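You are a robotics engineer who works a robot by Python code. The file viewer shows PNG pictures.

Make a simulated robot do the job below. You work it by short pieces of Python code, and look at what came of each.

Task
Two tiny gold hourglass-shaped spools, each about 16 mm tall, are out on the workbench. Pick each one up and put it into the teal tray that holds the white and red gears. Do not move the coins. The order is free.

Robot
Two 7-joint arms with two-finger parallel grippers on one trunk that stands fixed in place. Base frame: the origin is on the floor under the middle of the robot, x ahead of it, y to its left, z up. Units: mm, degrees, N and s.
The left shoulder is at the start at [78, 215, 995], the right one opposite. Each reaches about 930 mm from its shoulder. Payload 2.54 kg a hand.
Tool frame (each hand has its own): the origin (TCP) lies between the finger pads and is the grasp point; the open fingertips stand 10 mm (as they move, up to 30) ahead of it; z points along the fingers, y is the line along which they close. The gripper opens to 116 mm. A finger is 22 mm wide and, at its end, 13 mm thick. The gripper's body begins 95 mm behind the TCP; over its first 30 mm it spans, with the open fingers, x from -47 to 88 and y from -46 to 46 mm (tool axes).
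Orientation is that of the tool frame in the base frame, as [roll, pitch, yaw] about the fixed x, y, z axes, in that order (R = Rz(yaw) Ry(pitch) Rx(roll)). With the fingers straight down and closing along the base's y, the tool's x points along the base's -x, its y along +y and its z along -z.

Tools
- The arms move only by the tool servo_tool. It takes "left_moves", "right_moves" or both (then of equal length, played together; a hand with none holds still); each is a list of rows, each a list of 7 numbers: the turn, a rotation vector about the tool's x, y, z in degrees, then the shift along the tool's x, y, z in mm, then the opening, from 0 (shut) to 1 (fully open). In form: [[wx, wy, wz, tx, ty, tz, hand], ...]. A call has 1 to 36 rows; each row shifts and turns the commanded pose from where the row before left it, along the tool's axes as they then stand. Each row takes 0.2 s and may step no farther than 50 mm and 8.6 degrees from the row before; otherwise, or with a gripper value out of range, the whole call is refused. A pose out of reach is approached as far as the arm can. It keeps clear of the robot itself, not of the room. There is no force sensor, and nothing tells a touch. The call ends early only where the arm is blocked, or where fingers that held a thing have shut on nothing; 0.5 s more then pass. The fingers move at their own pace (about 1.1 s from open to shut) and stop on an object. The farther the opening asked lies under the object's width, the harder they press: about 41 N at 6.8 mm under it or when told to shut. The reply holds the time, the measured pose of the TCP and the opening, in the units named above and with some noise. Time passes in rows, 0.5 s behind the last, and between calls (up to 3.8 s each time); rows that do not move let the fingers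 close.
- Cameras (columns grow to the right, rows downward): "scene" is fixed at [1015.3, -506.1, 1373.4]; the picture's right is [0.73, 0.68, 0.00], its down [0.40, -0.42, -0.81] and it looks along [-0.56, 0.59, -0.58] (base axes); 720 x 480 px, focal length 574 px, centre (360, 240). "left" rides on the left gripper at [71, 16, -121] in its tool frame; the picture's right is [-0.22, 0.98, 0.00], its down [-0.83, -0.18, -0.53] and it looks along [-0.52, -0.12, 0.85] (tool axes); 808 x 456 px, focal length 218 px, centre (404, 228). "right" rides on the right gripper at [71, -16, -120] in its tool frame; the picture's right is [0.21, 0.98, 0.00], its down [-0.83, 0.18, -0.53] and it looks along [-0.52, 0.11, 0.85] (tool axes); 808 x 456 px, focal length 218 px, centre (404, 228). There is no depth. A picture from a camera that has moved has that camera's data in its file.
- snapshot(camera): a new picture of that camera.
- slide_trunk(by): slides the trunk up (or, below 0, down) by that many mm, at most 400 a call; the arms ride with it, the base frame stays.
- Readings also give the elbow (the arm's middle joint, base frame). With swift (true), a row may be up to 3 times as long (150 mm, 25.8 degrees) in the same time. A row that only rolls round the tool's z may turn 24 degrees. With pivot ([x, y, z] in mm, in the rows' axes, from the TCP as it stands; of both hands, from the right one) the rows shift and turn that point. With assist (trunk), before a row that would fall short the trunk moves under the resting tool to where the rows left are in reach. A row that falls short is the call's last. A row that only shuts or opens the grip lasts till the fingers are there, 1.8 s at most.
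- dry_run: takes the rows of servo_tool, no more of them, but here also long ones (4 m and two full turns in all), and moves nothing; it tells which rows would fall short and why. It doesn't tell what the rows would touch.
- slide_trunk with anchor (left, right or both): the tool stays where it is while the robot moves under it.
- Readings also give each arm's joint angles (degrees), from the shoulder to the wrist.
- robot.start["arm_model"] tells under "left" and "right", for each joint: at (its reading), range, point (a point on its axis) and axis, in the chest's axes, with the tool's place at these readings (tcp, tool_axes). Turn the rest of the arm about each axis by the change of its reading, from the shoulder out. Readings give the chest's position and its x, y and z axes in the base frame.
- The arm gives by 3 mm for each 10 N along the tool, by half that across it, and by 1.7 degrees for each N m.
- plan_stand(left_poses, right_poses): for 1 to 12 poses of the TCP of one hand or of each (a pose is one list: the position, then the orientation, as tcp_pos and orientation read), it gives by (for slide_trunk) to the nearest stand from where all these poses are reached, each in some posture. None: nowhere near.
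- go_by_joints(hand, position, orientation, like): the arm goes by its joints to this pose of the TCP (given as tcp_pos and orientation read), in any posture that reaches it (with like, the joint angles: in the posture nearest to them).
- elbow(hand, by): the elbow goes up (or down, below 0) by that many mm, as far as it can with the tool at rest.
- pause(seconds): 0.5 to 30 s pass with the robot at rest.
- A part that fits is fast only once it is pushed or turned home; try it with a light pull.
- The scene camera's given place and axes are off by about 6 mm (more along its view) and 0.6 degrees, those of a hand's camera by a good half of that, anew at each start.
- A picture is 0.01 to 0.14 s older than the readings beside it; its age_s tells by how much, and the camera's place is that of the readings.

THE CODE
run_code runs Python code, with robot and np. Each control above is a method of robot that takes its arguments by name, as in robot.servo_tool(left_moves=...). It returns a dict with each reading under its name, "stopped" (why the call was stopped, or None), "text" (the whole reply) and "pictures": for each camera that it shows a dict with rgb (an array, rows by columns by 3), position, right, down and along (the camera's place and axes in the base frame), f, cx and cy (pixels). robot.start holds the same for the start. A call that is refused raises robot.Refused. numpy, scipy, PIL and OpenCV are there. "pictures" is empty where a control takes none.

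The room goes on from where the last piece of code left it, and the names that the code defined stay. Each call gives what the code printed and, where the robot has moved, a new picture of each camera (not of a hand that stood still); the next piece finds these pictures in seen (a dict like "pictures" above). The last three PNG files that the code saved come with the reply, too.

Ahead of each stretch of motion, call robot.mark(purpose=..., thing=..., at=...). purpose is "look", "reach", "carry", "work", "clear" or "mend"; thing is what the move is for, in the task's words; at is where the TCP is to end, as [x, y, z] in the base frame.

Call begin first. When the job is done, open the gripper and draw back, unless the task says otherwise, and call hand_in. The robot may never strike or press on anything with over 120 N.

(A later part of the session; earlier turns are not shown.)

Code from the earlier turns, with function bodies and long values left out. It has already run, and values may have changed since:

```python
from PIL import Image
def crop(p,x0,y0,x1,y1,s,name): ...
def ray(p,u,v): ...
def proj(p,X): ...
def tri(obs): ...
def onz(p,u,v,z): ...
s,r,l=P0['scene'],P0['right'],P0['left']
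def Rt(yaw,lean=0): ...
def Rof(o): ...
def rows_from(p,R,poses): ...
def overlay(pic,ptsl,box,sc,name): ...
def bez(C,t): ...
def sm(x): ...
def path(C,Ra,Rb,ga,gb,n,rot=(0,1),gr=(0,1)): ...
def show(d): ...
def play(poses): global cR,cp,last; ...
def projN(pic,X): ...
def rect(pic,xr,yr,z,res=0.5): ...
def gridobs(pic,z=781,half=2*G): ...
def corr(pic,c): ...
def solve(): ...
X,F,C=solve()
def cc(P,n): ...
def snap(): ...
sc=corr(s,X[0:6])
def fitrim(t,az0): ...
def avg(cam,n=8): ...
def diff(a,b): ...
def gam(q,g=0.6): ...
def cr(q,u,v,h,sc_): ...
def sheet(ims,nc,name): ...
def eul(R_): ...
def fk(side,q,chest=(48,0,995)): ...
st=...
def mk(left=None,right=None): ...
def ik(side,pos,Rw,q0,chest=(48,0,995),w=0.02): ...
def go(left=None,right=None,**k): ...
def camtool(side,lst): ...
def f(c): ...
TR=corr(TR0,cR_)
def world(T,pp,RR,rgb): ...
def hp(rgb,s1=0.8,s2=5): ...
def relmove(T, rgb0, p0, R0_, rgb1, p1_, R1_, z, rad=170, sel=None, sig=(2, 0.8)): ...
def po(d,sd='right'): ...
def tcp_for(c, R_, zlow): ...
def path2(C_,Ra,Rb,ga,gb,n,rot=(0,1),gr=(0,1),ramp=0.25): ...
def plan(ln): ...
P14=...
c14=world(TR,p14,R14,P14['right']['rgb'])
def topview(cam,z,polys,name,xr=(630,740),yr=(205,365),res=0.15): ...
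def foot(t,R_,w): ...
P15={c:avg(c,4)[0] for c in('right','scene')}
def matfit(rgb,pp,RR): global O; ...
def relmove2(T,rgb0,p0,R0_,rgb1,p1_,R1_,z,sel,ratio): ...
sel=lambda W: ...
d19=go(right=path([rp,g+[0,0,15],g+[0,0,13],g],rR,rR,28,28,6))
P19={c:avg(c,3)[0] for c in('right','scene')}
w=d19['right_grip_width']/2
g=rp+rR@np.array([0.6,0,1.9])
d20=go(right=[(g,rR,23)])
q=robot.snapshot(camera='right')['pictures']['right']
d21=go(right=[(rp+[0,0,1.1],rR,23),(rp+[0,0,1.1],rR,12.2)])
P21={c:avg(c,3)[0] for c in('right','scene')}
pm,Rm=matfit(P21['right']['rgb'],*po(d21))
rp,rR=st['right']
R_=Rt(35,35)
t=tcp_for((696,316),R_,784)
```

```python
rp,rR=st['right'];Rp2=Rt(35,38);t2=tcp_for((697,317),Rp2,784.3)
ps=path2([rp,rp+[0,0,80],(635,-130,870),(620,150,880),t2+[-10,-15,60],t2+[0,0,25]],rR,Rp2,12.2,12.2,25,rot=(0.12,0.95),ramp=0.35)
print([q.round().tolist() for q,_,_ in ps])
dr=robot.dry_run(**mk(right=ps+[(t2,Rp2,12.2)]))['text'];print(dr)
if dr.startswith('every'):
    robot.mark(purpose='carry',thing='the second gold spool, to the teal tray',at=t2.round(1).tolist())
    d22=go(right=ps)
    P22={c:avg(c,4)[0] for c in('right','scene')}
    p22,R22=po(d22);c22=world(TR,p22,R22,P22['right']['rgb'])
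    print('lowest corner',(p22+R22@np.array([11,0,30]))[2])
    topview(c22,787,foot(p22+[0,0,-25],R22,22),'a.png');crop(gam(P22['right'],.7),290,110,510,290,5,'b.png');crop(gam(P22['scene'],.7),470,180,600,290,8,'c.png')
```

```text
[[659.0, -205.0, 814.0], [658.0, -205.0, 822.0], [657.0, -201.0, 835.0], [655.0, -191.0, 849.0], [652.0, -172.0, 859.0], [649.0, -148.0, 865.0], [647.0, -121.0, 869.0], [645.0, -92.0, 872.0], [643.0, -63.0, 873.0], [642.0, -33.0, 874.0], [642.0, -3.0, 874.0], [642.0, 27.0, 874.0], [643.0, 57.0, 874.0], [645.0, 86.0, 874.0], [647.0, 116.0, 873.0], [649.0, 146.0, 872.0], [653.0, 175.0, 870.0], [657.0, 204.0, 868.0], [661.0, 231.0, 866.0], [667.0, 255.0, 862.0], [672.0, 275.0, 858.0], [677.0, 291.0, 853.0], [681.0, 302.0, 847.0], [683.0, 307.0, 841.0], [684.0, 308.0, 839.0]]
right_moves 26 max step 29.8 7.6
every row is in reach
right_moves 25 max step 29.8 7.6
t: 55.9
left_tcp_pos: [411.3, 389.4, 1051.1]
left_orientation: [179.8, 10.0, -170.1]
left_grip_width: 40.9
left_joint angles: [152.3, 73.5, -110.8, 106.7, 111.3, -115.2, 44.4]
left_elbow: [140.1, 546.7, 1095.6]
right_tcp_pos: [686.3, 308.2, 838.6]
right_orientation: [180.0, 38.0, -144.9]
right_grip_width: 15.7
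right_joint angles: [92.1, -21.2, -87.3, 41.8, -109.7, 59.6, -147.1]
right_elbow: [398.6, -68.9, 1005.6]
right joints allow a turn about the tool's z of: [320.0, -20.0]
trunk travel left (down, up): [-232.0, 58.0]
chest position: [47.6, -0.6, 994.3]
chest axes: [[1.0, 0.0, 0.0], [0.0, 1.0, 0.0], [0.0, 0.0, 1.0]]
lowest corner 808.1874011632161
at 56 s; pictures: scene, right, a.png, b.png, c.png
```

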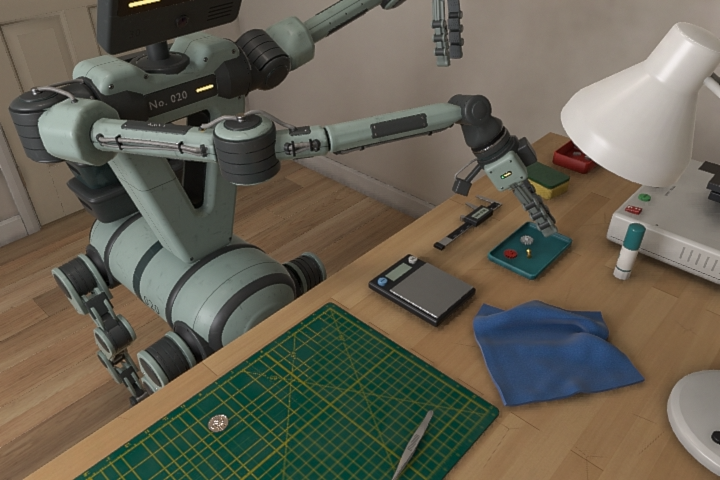

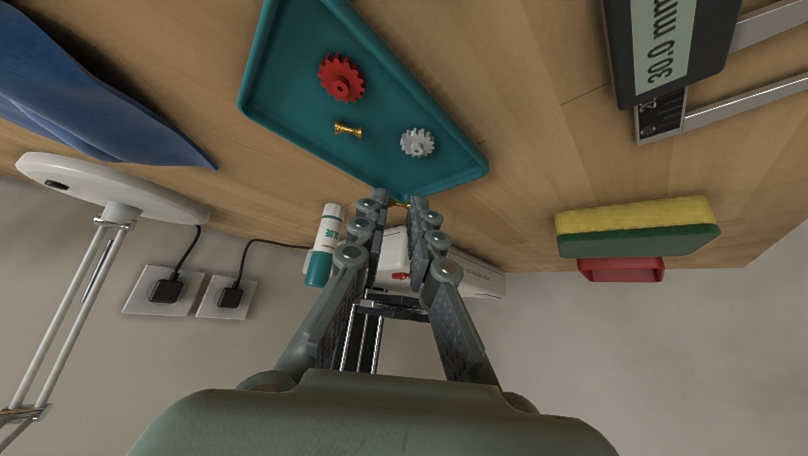

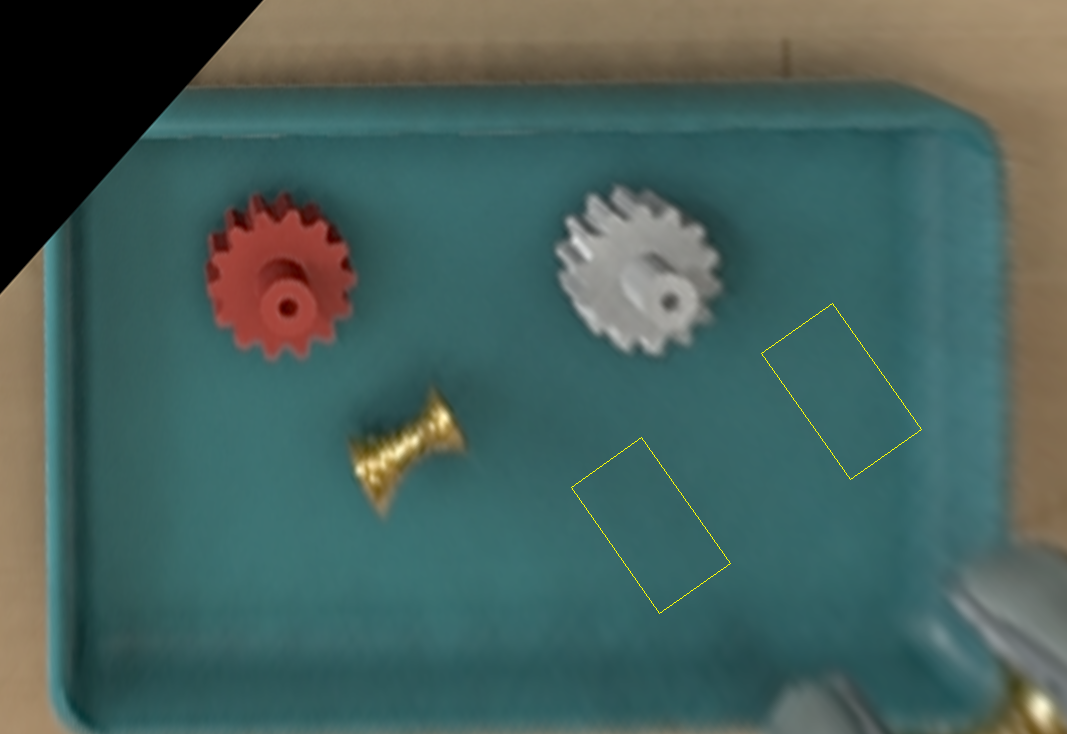

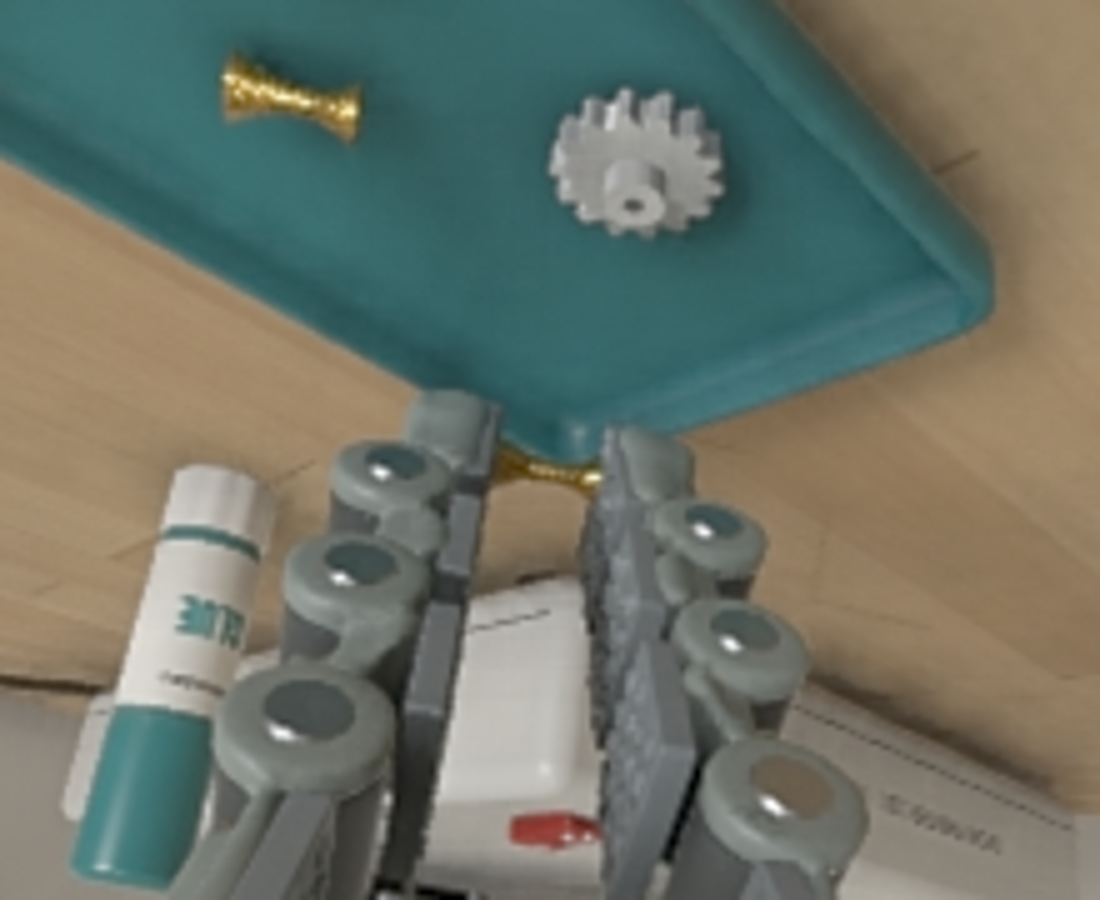

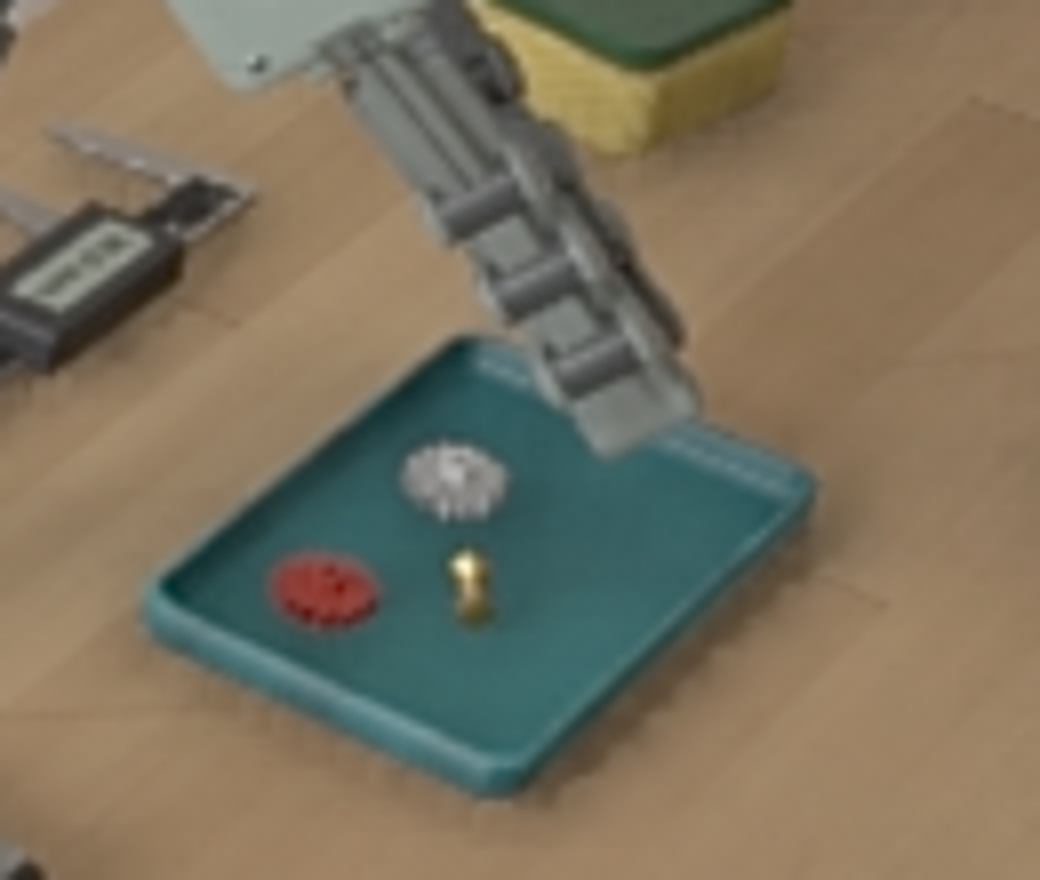

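```python
rp,rR=st['right'];g=rp+[0,0,-23.8]
robot.mark(purpose='carry',thing='the second gold spool, to the teal tray',at=g.round(1).tolist())
d23=go(right=path([rp,g],rR,rR,12.2,12.2,5)+[(g,rR,21)])
P23={c:avg(c,3)[0] for c in('right','scene')}
crop(gam(P23['right'],.7),290,90,510,270,5,'a.png')
```

```text
right_moves 6 max step 7.0 0.0
t: 57.5
left_tcp_pos: [411.4, 389.4, 1051.1]
left_orientation: [179.8, 10.0, -170.1]
left_grip_width: 40.9
left_joint angles: [152.3, 73.5, -110.8, 106.7, 111.3, -115.2, 44.4]
left_elbow: [140.1, 546.7, 1095.6]
right_tcp_pos: [684.7, 308.7, 814.4]
right_orientation: [179.9, 38.0, -144.9]
right_grip_width: 20.7
right_joint angles: [90.1, -21.4, -88.8, 41.9, -110.8, 57.9, -146.2]
right_elbow: [397.7, -68.3, 993.6]
right joints allow a turn about the tool's z of: [320.0, -20.0]
trunk travel left (down, up): [-232.0, 58.0]
chest position: [47.6, -0.6, 994.2]
chest axes: [[1.0, 0.0, 0.0], [0.0, 1.0, 0.0], [0.0, 0.0, 1.0]]
at 58 s; pictures: scene, right, a.png
```

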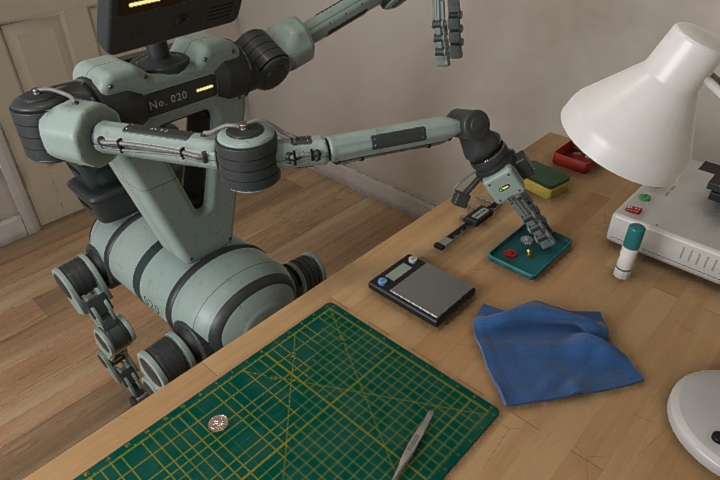

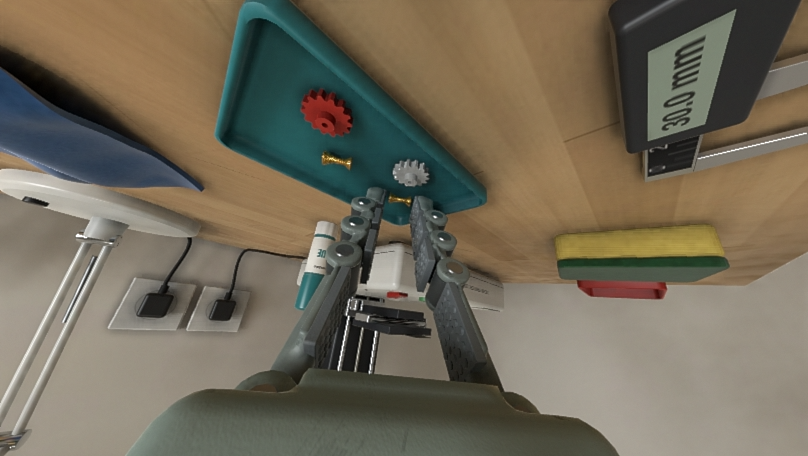

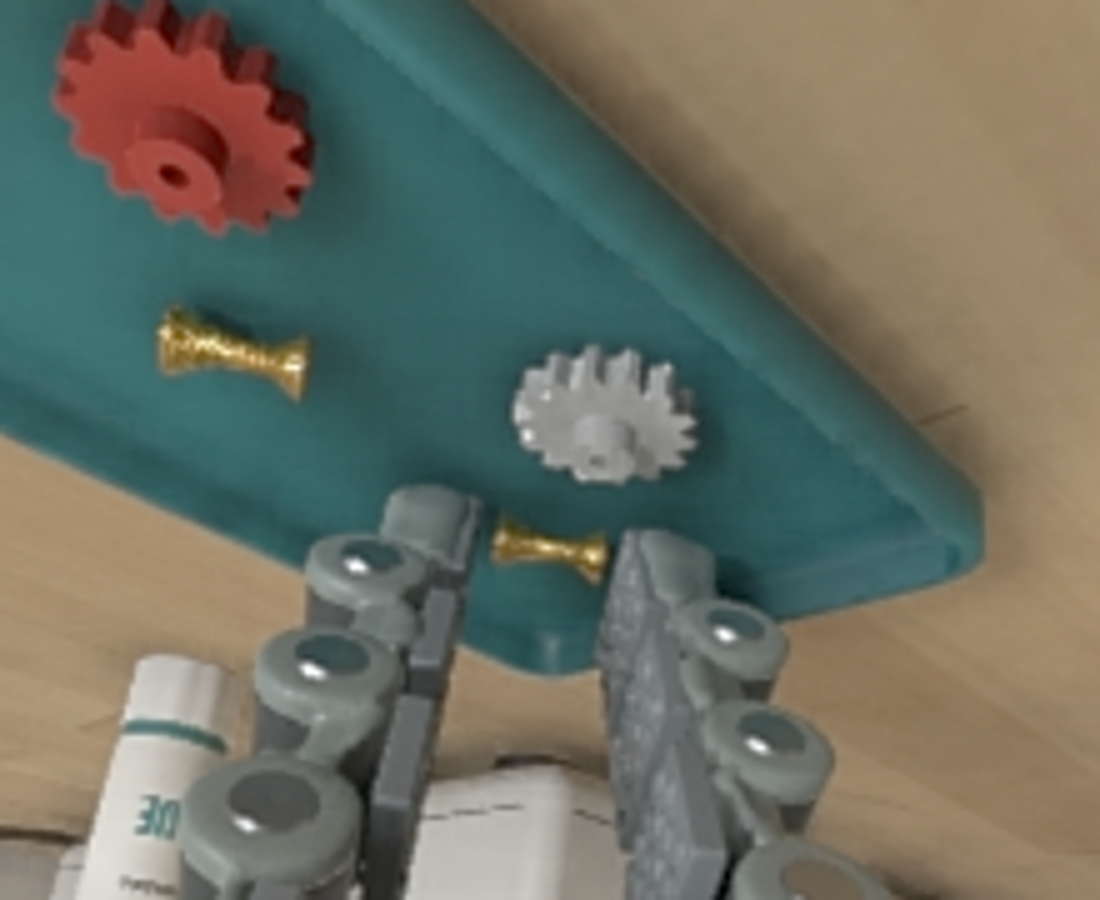

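```python
rp,rR=st['right'];e=np.array([575,110,950.])
ps=path2([rp,rp+[-10,-7,85],e],rR,Rt(25,22),21,116,12,rot=(0.25,1),gr=(4/12,11/12),ramp=0.35)
print([q.round().tolist() for q,_,_ in ps])
dr=robot.dry_run(**mk(right=ps))['text'];print(dr)
if dr.startswith('every'):
    robot.mark(purpose='clear',thing='the teal tray with both spools',at=e.tolist())
    d24=go(right=ps)
    P24={c:avg(c,4)[0] for c in('right','scene','left')}
    crop(gam(P24['scene'],.7),470,180,600,290,8,'a.png')
    Image.fromarray(diff(P24['scene'],s)).resize((1440,960)).save('b.png')
    crop(P24['left'],0,0,808,456,2,'c.png')
```

```text
[[683.0, 307.0, 821.0], [680.0, 303.0, 837.0], [673.0, 292.0, 857.0], [662.0, 273.0, 878.0], [649.0, 250.0, 895.0], [636.0, 226.0, 908.0], [623.0, 201.0, 920.0], [609.0, 175.0, 930.0], [596.0, 150.0, 939.0], [585.0, 129.0, 945.0], [578.0, 115.0, 949.0], [575.0, 110.0, 950.0]]
right_moves 12 max step 30.9 3.1
every row is in reach
right_moves 12 max step 30.9 3.1
t: 60.3
left_tcp_pos: [411.3, 389.2, 1051.2]
left_orientation: [179.8, 10.0, -170.1]
left_grip_width: 40.9
left_joint angles: [152.2, 73.6, -110.8, 106.8, 111.3, -115.2, 44.4]
left_elbow: [140.1, 546.7, 1095.6]
right_tcp_pos: [576.4, 109.6, 950.6]
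right_orientation: [180.0, 22.2, -155.1]
right_grip_width: 115.4
right_joint angles: [103.9, 8.5, -79.1, 84.8, -94.8, 90.5, -127.9]
right_elbow: [415.0, -247.6, 1083.4]
right joints allow a turn about the tool's z of: [310.0, -40.0]
trunk travel left (down, up): [-232.0, 58.0]
chest position: [48.1, 0.1, 995.7]
chest axes: [[1.0, 0.0, 0.0], [0.0, 1.0, 0.0002], [0.0, -0.0002, 1.0]]
at 60 s; pictures: scene, right, a.png, b.png, c.png
```

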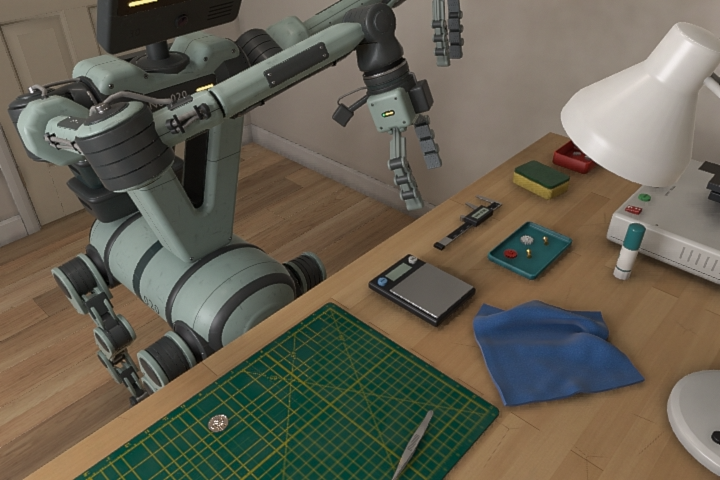

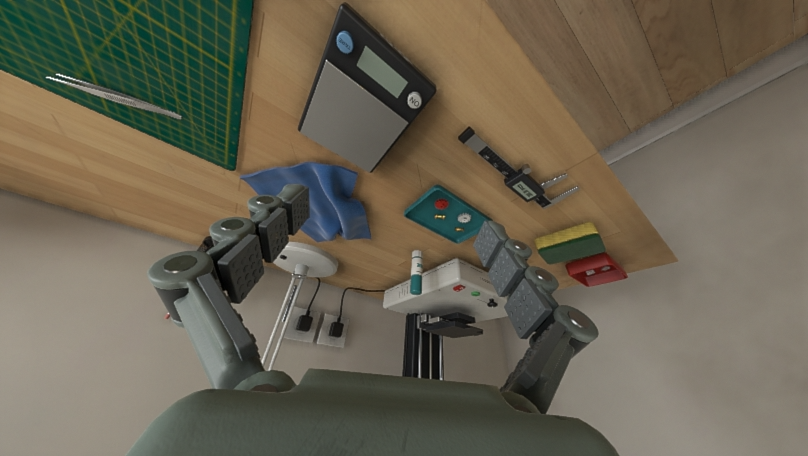

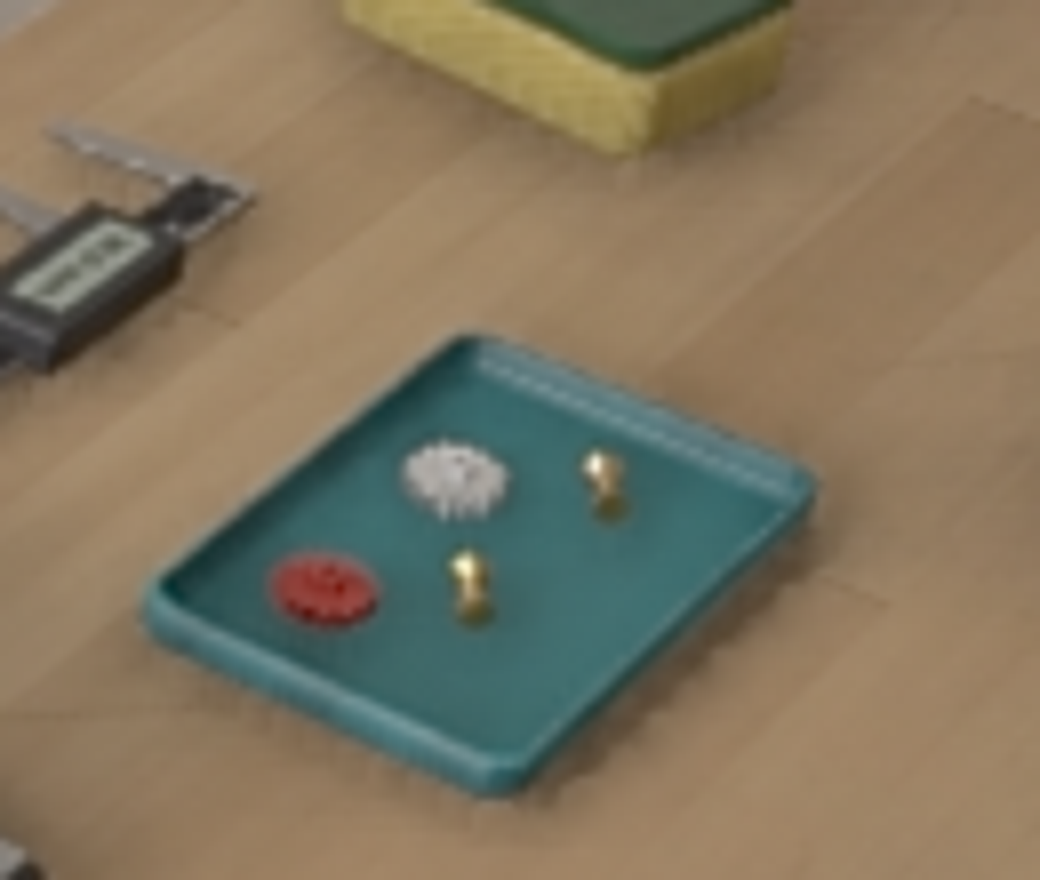

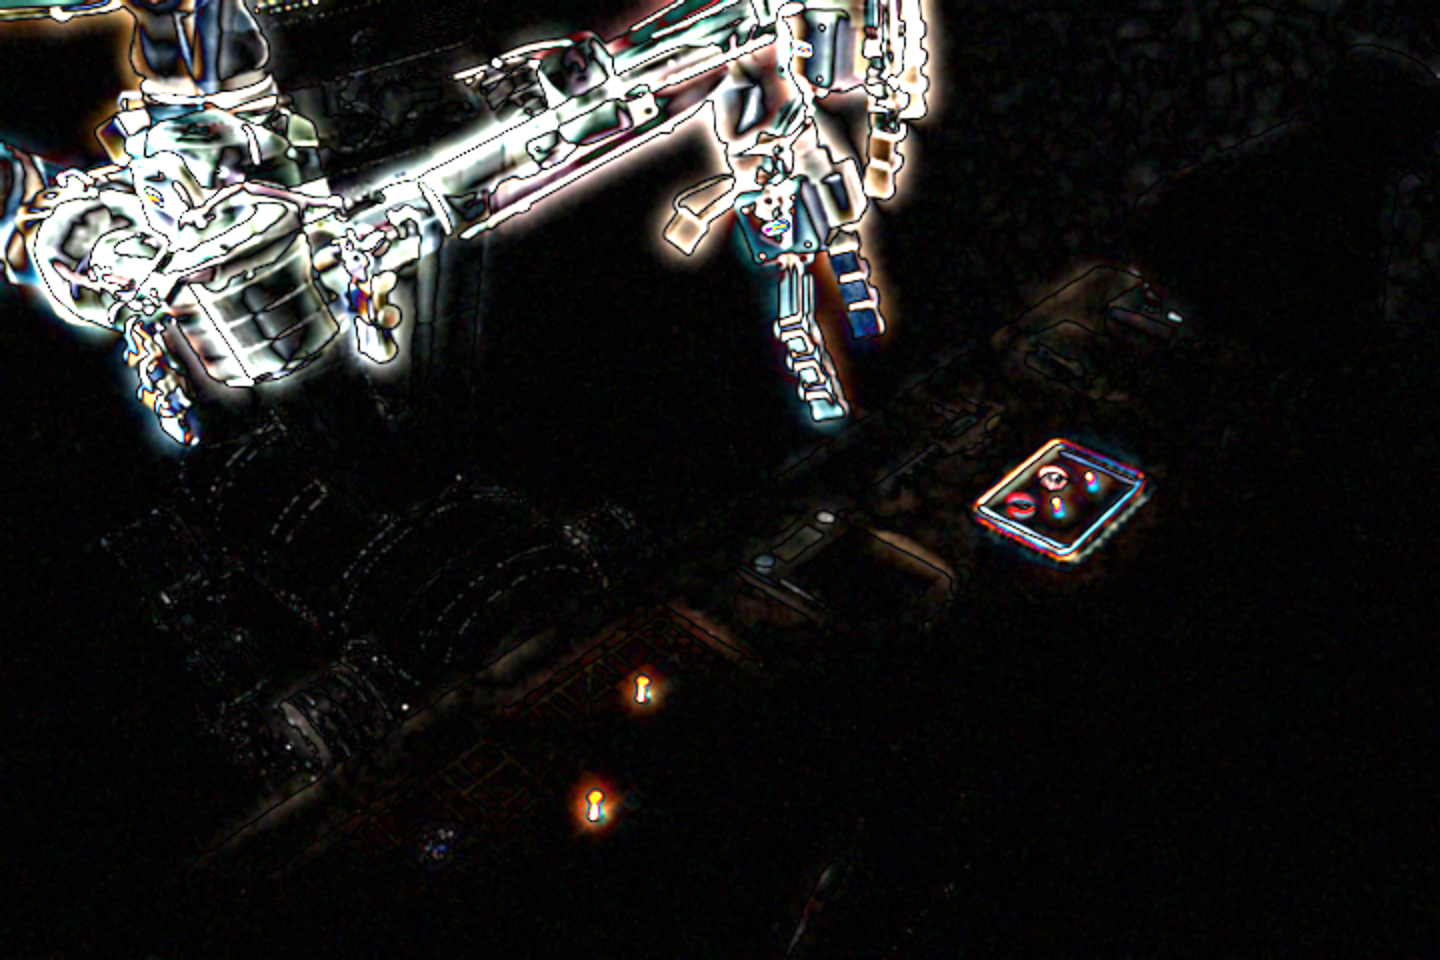

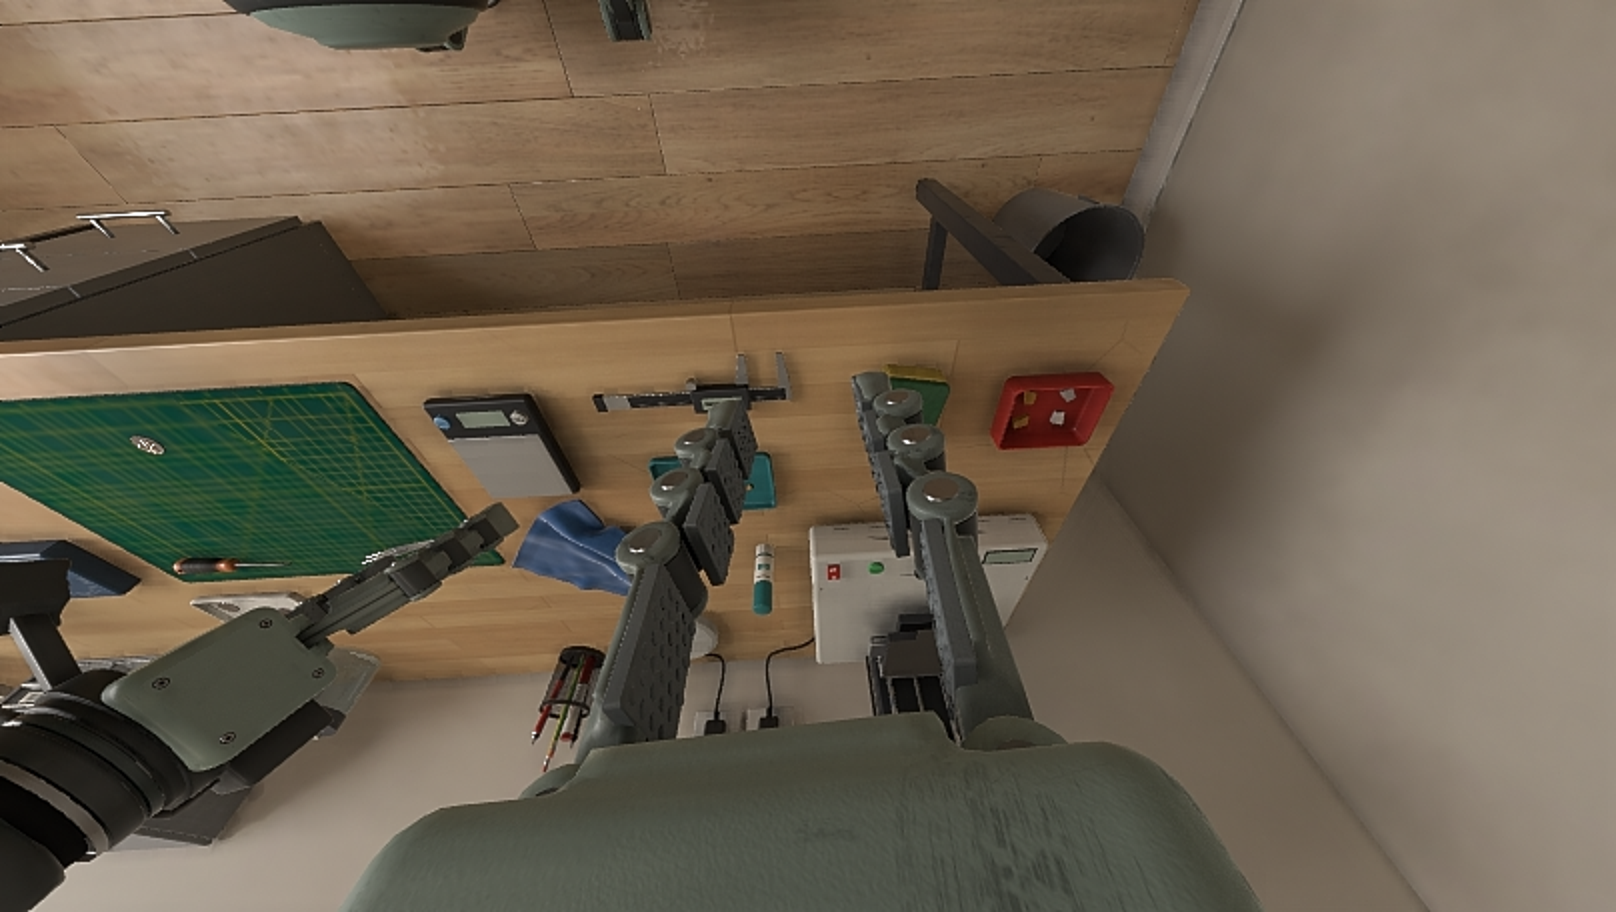

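```python
def redc(q):
    a=np.asarray(q['rgb']).astype(float)[243:263,499:520];m=(a[...,0]>1.8*a[...,1])&(a[...,0]>50);v,u=np.nonzero(m);return onz(sc,499.5+u.mean(),243.5+v.mean(),786)
for n,q in(('start',s),('before release 1',P14['scene']),('after release 1',P15['scene']),('before release 2',P22['scene']),('end',P24['scene'])): print(n,redc(q))
```

```text
start [666.2 248.8 786. ]
before release 1 [666.8 248.1 786. ]
after release 1 [669.1 244.6 786. ]
before release 2 [669.3 244.9 786. ]
end [669.5 245.  786. ]
at 60 s; pictures: none, as the robot has not moved
```

Request:
hand_in()

```text
Handed in.
```

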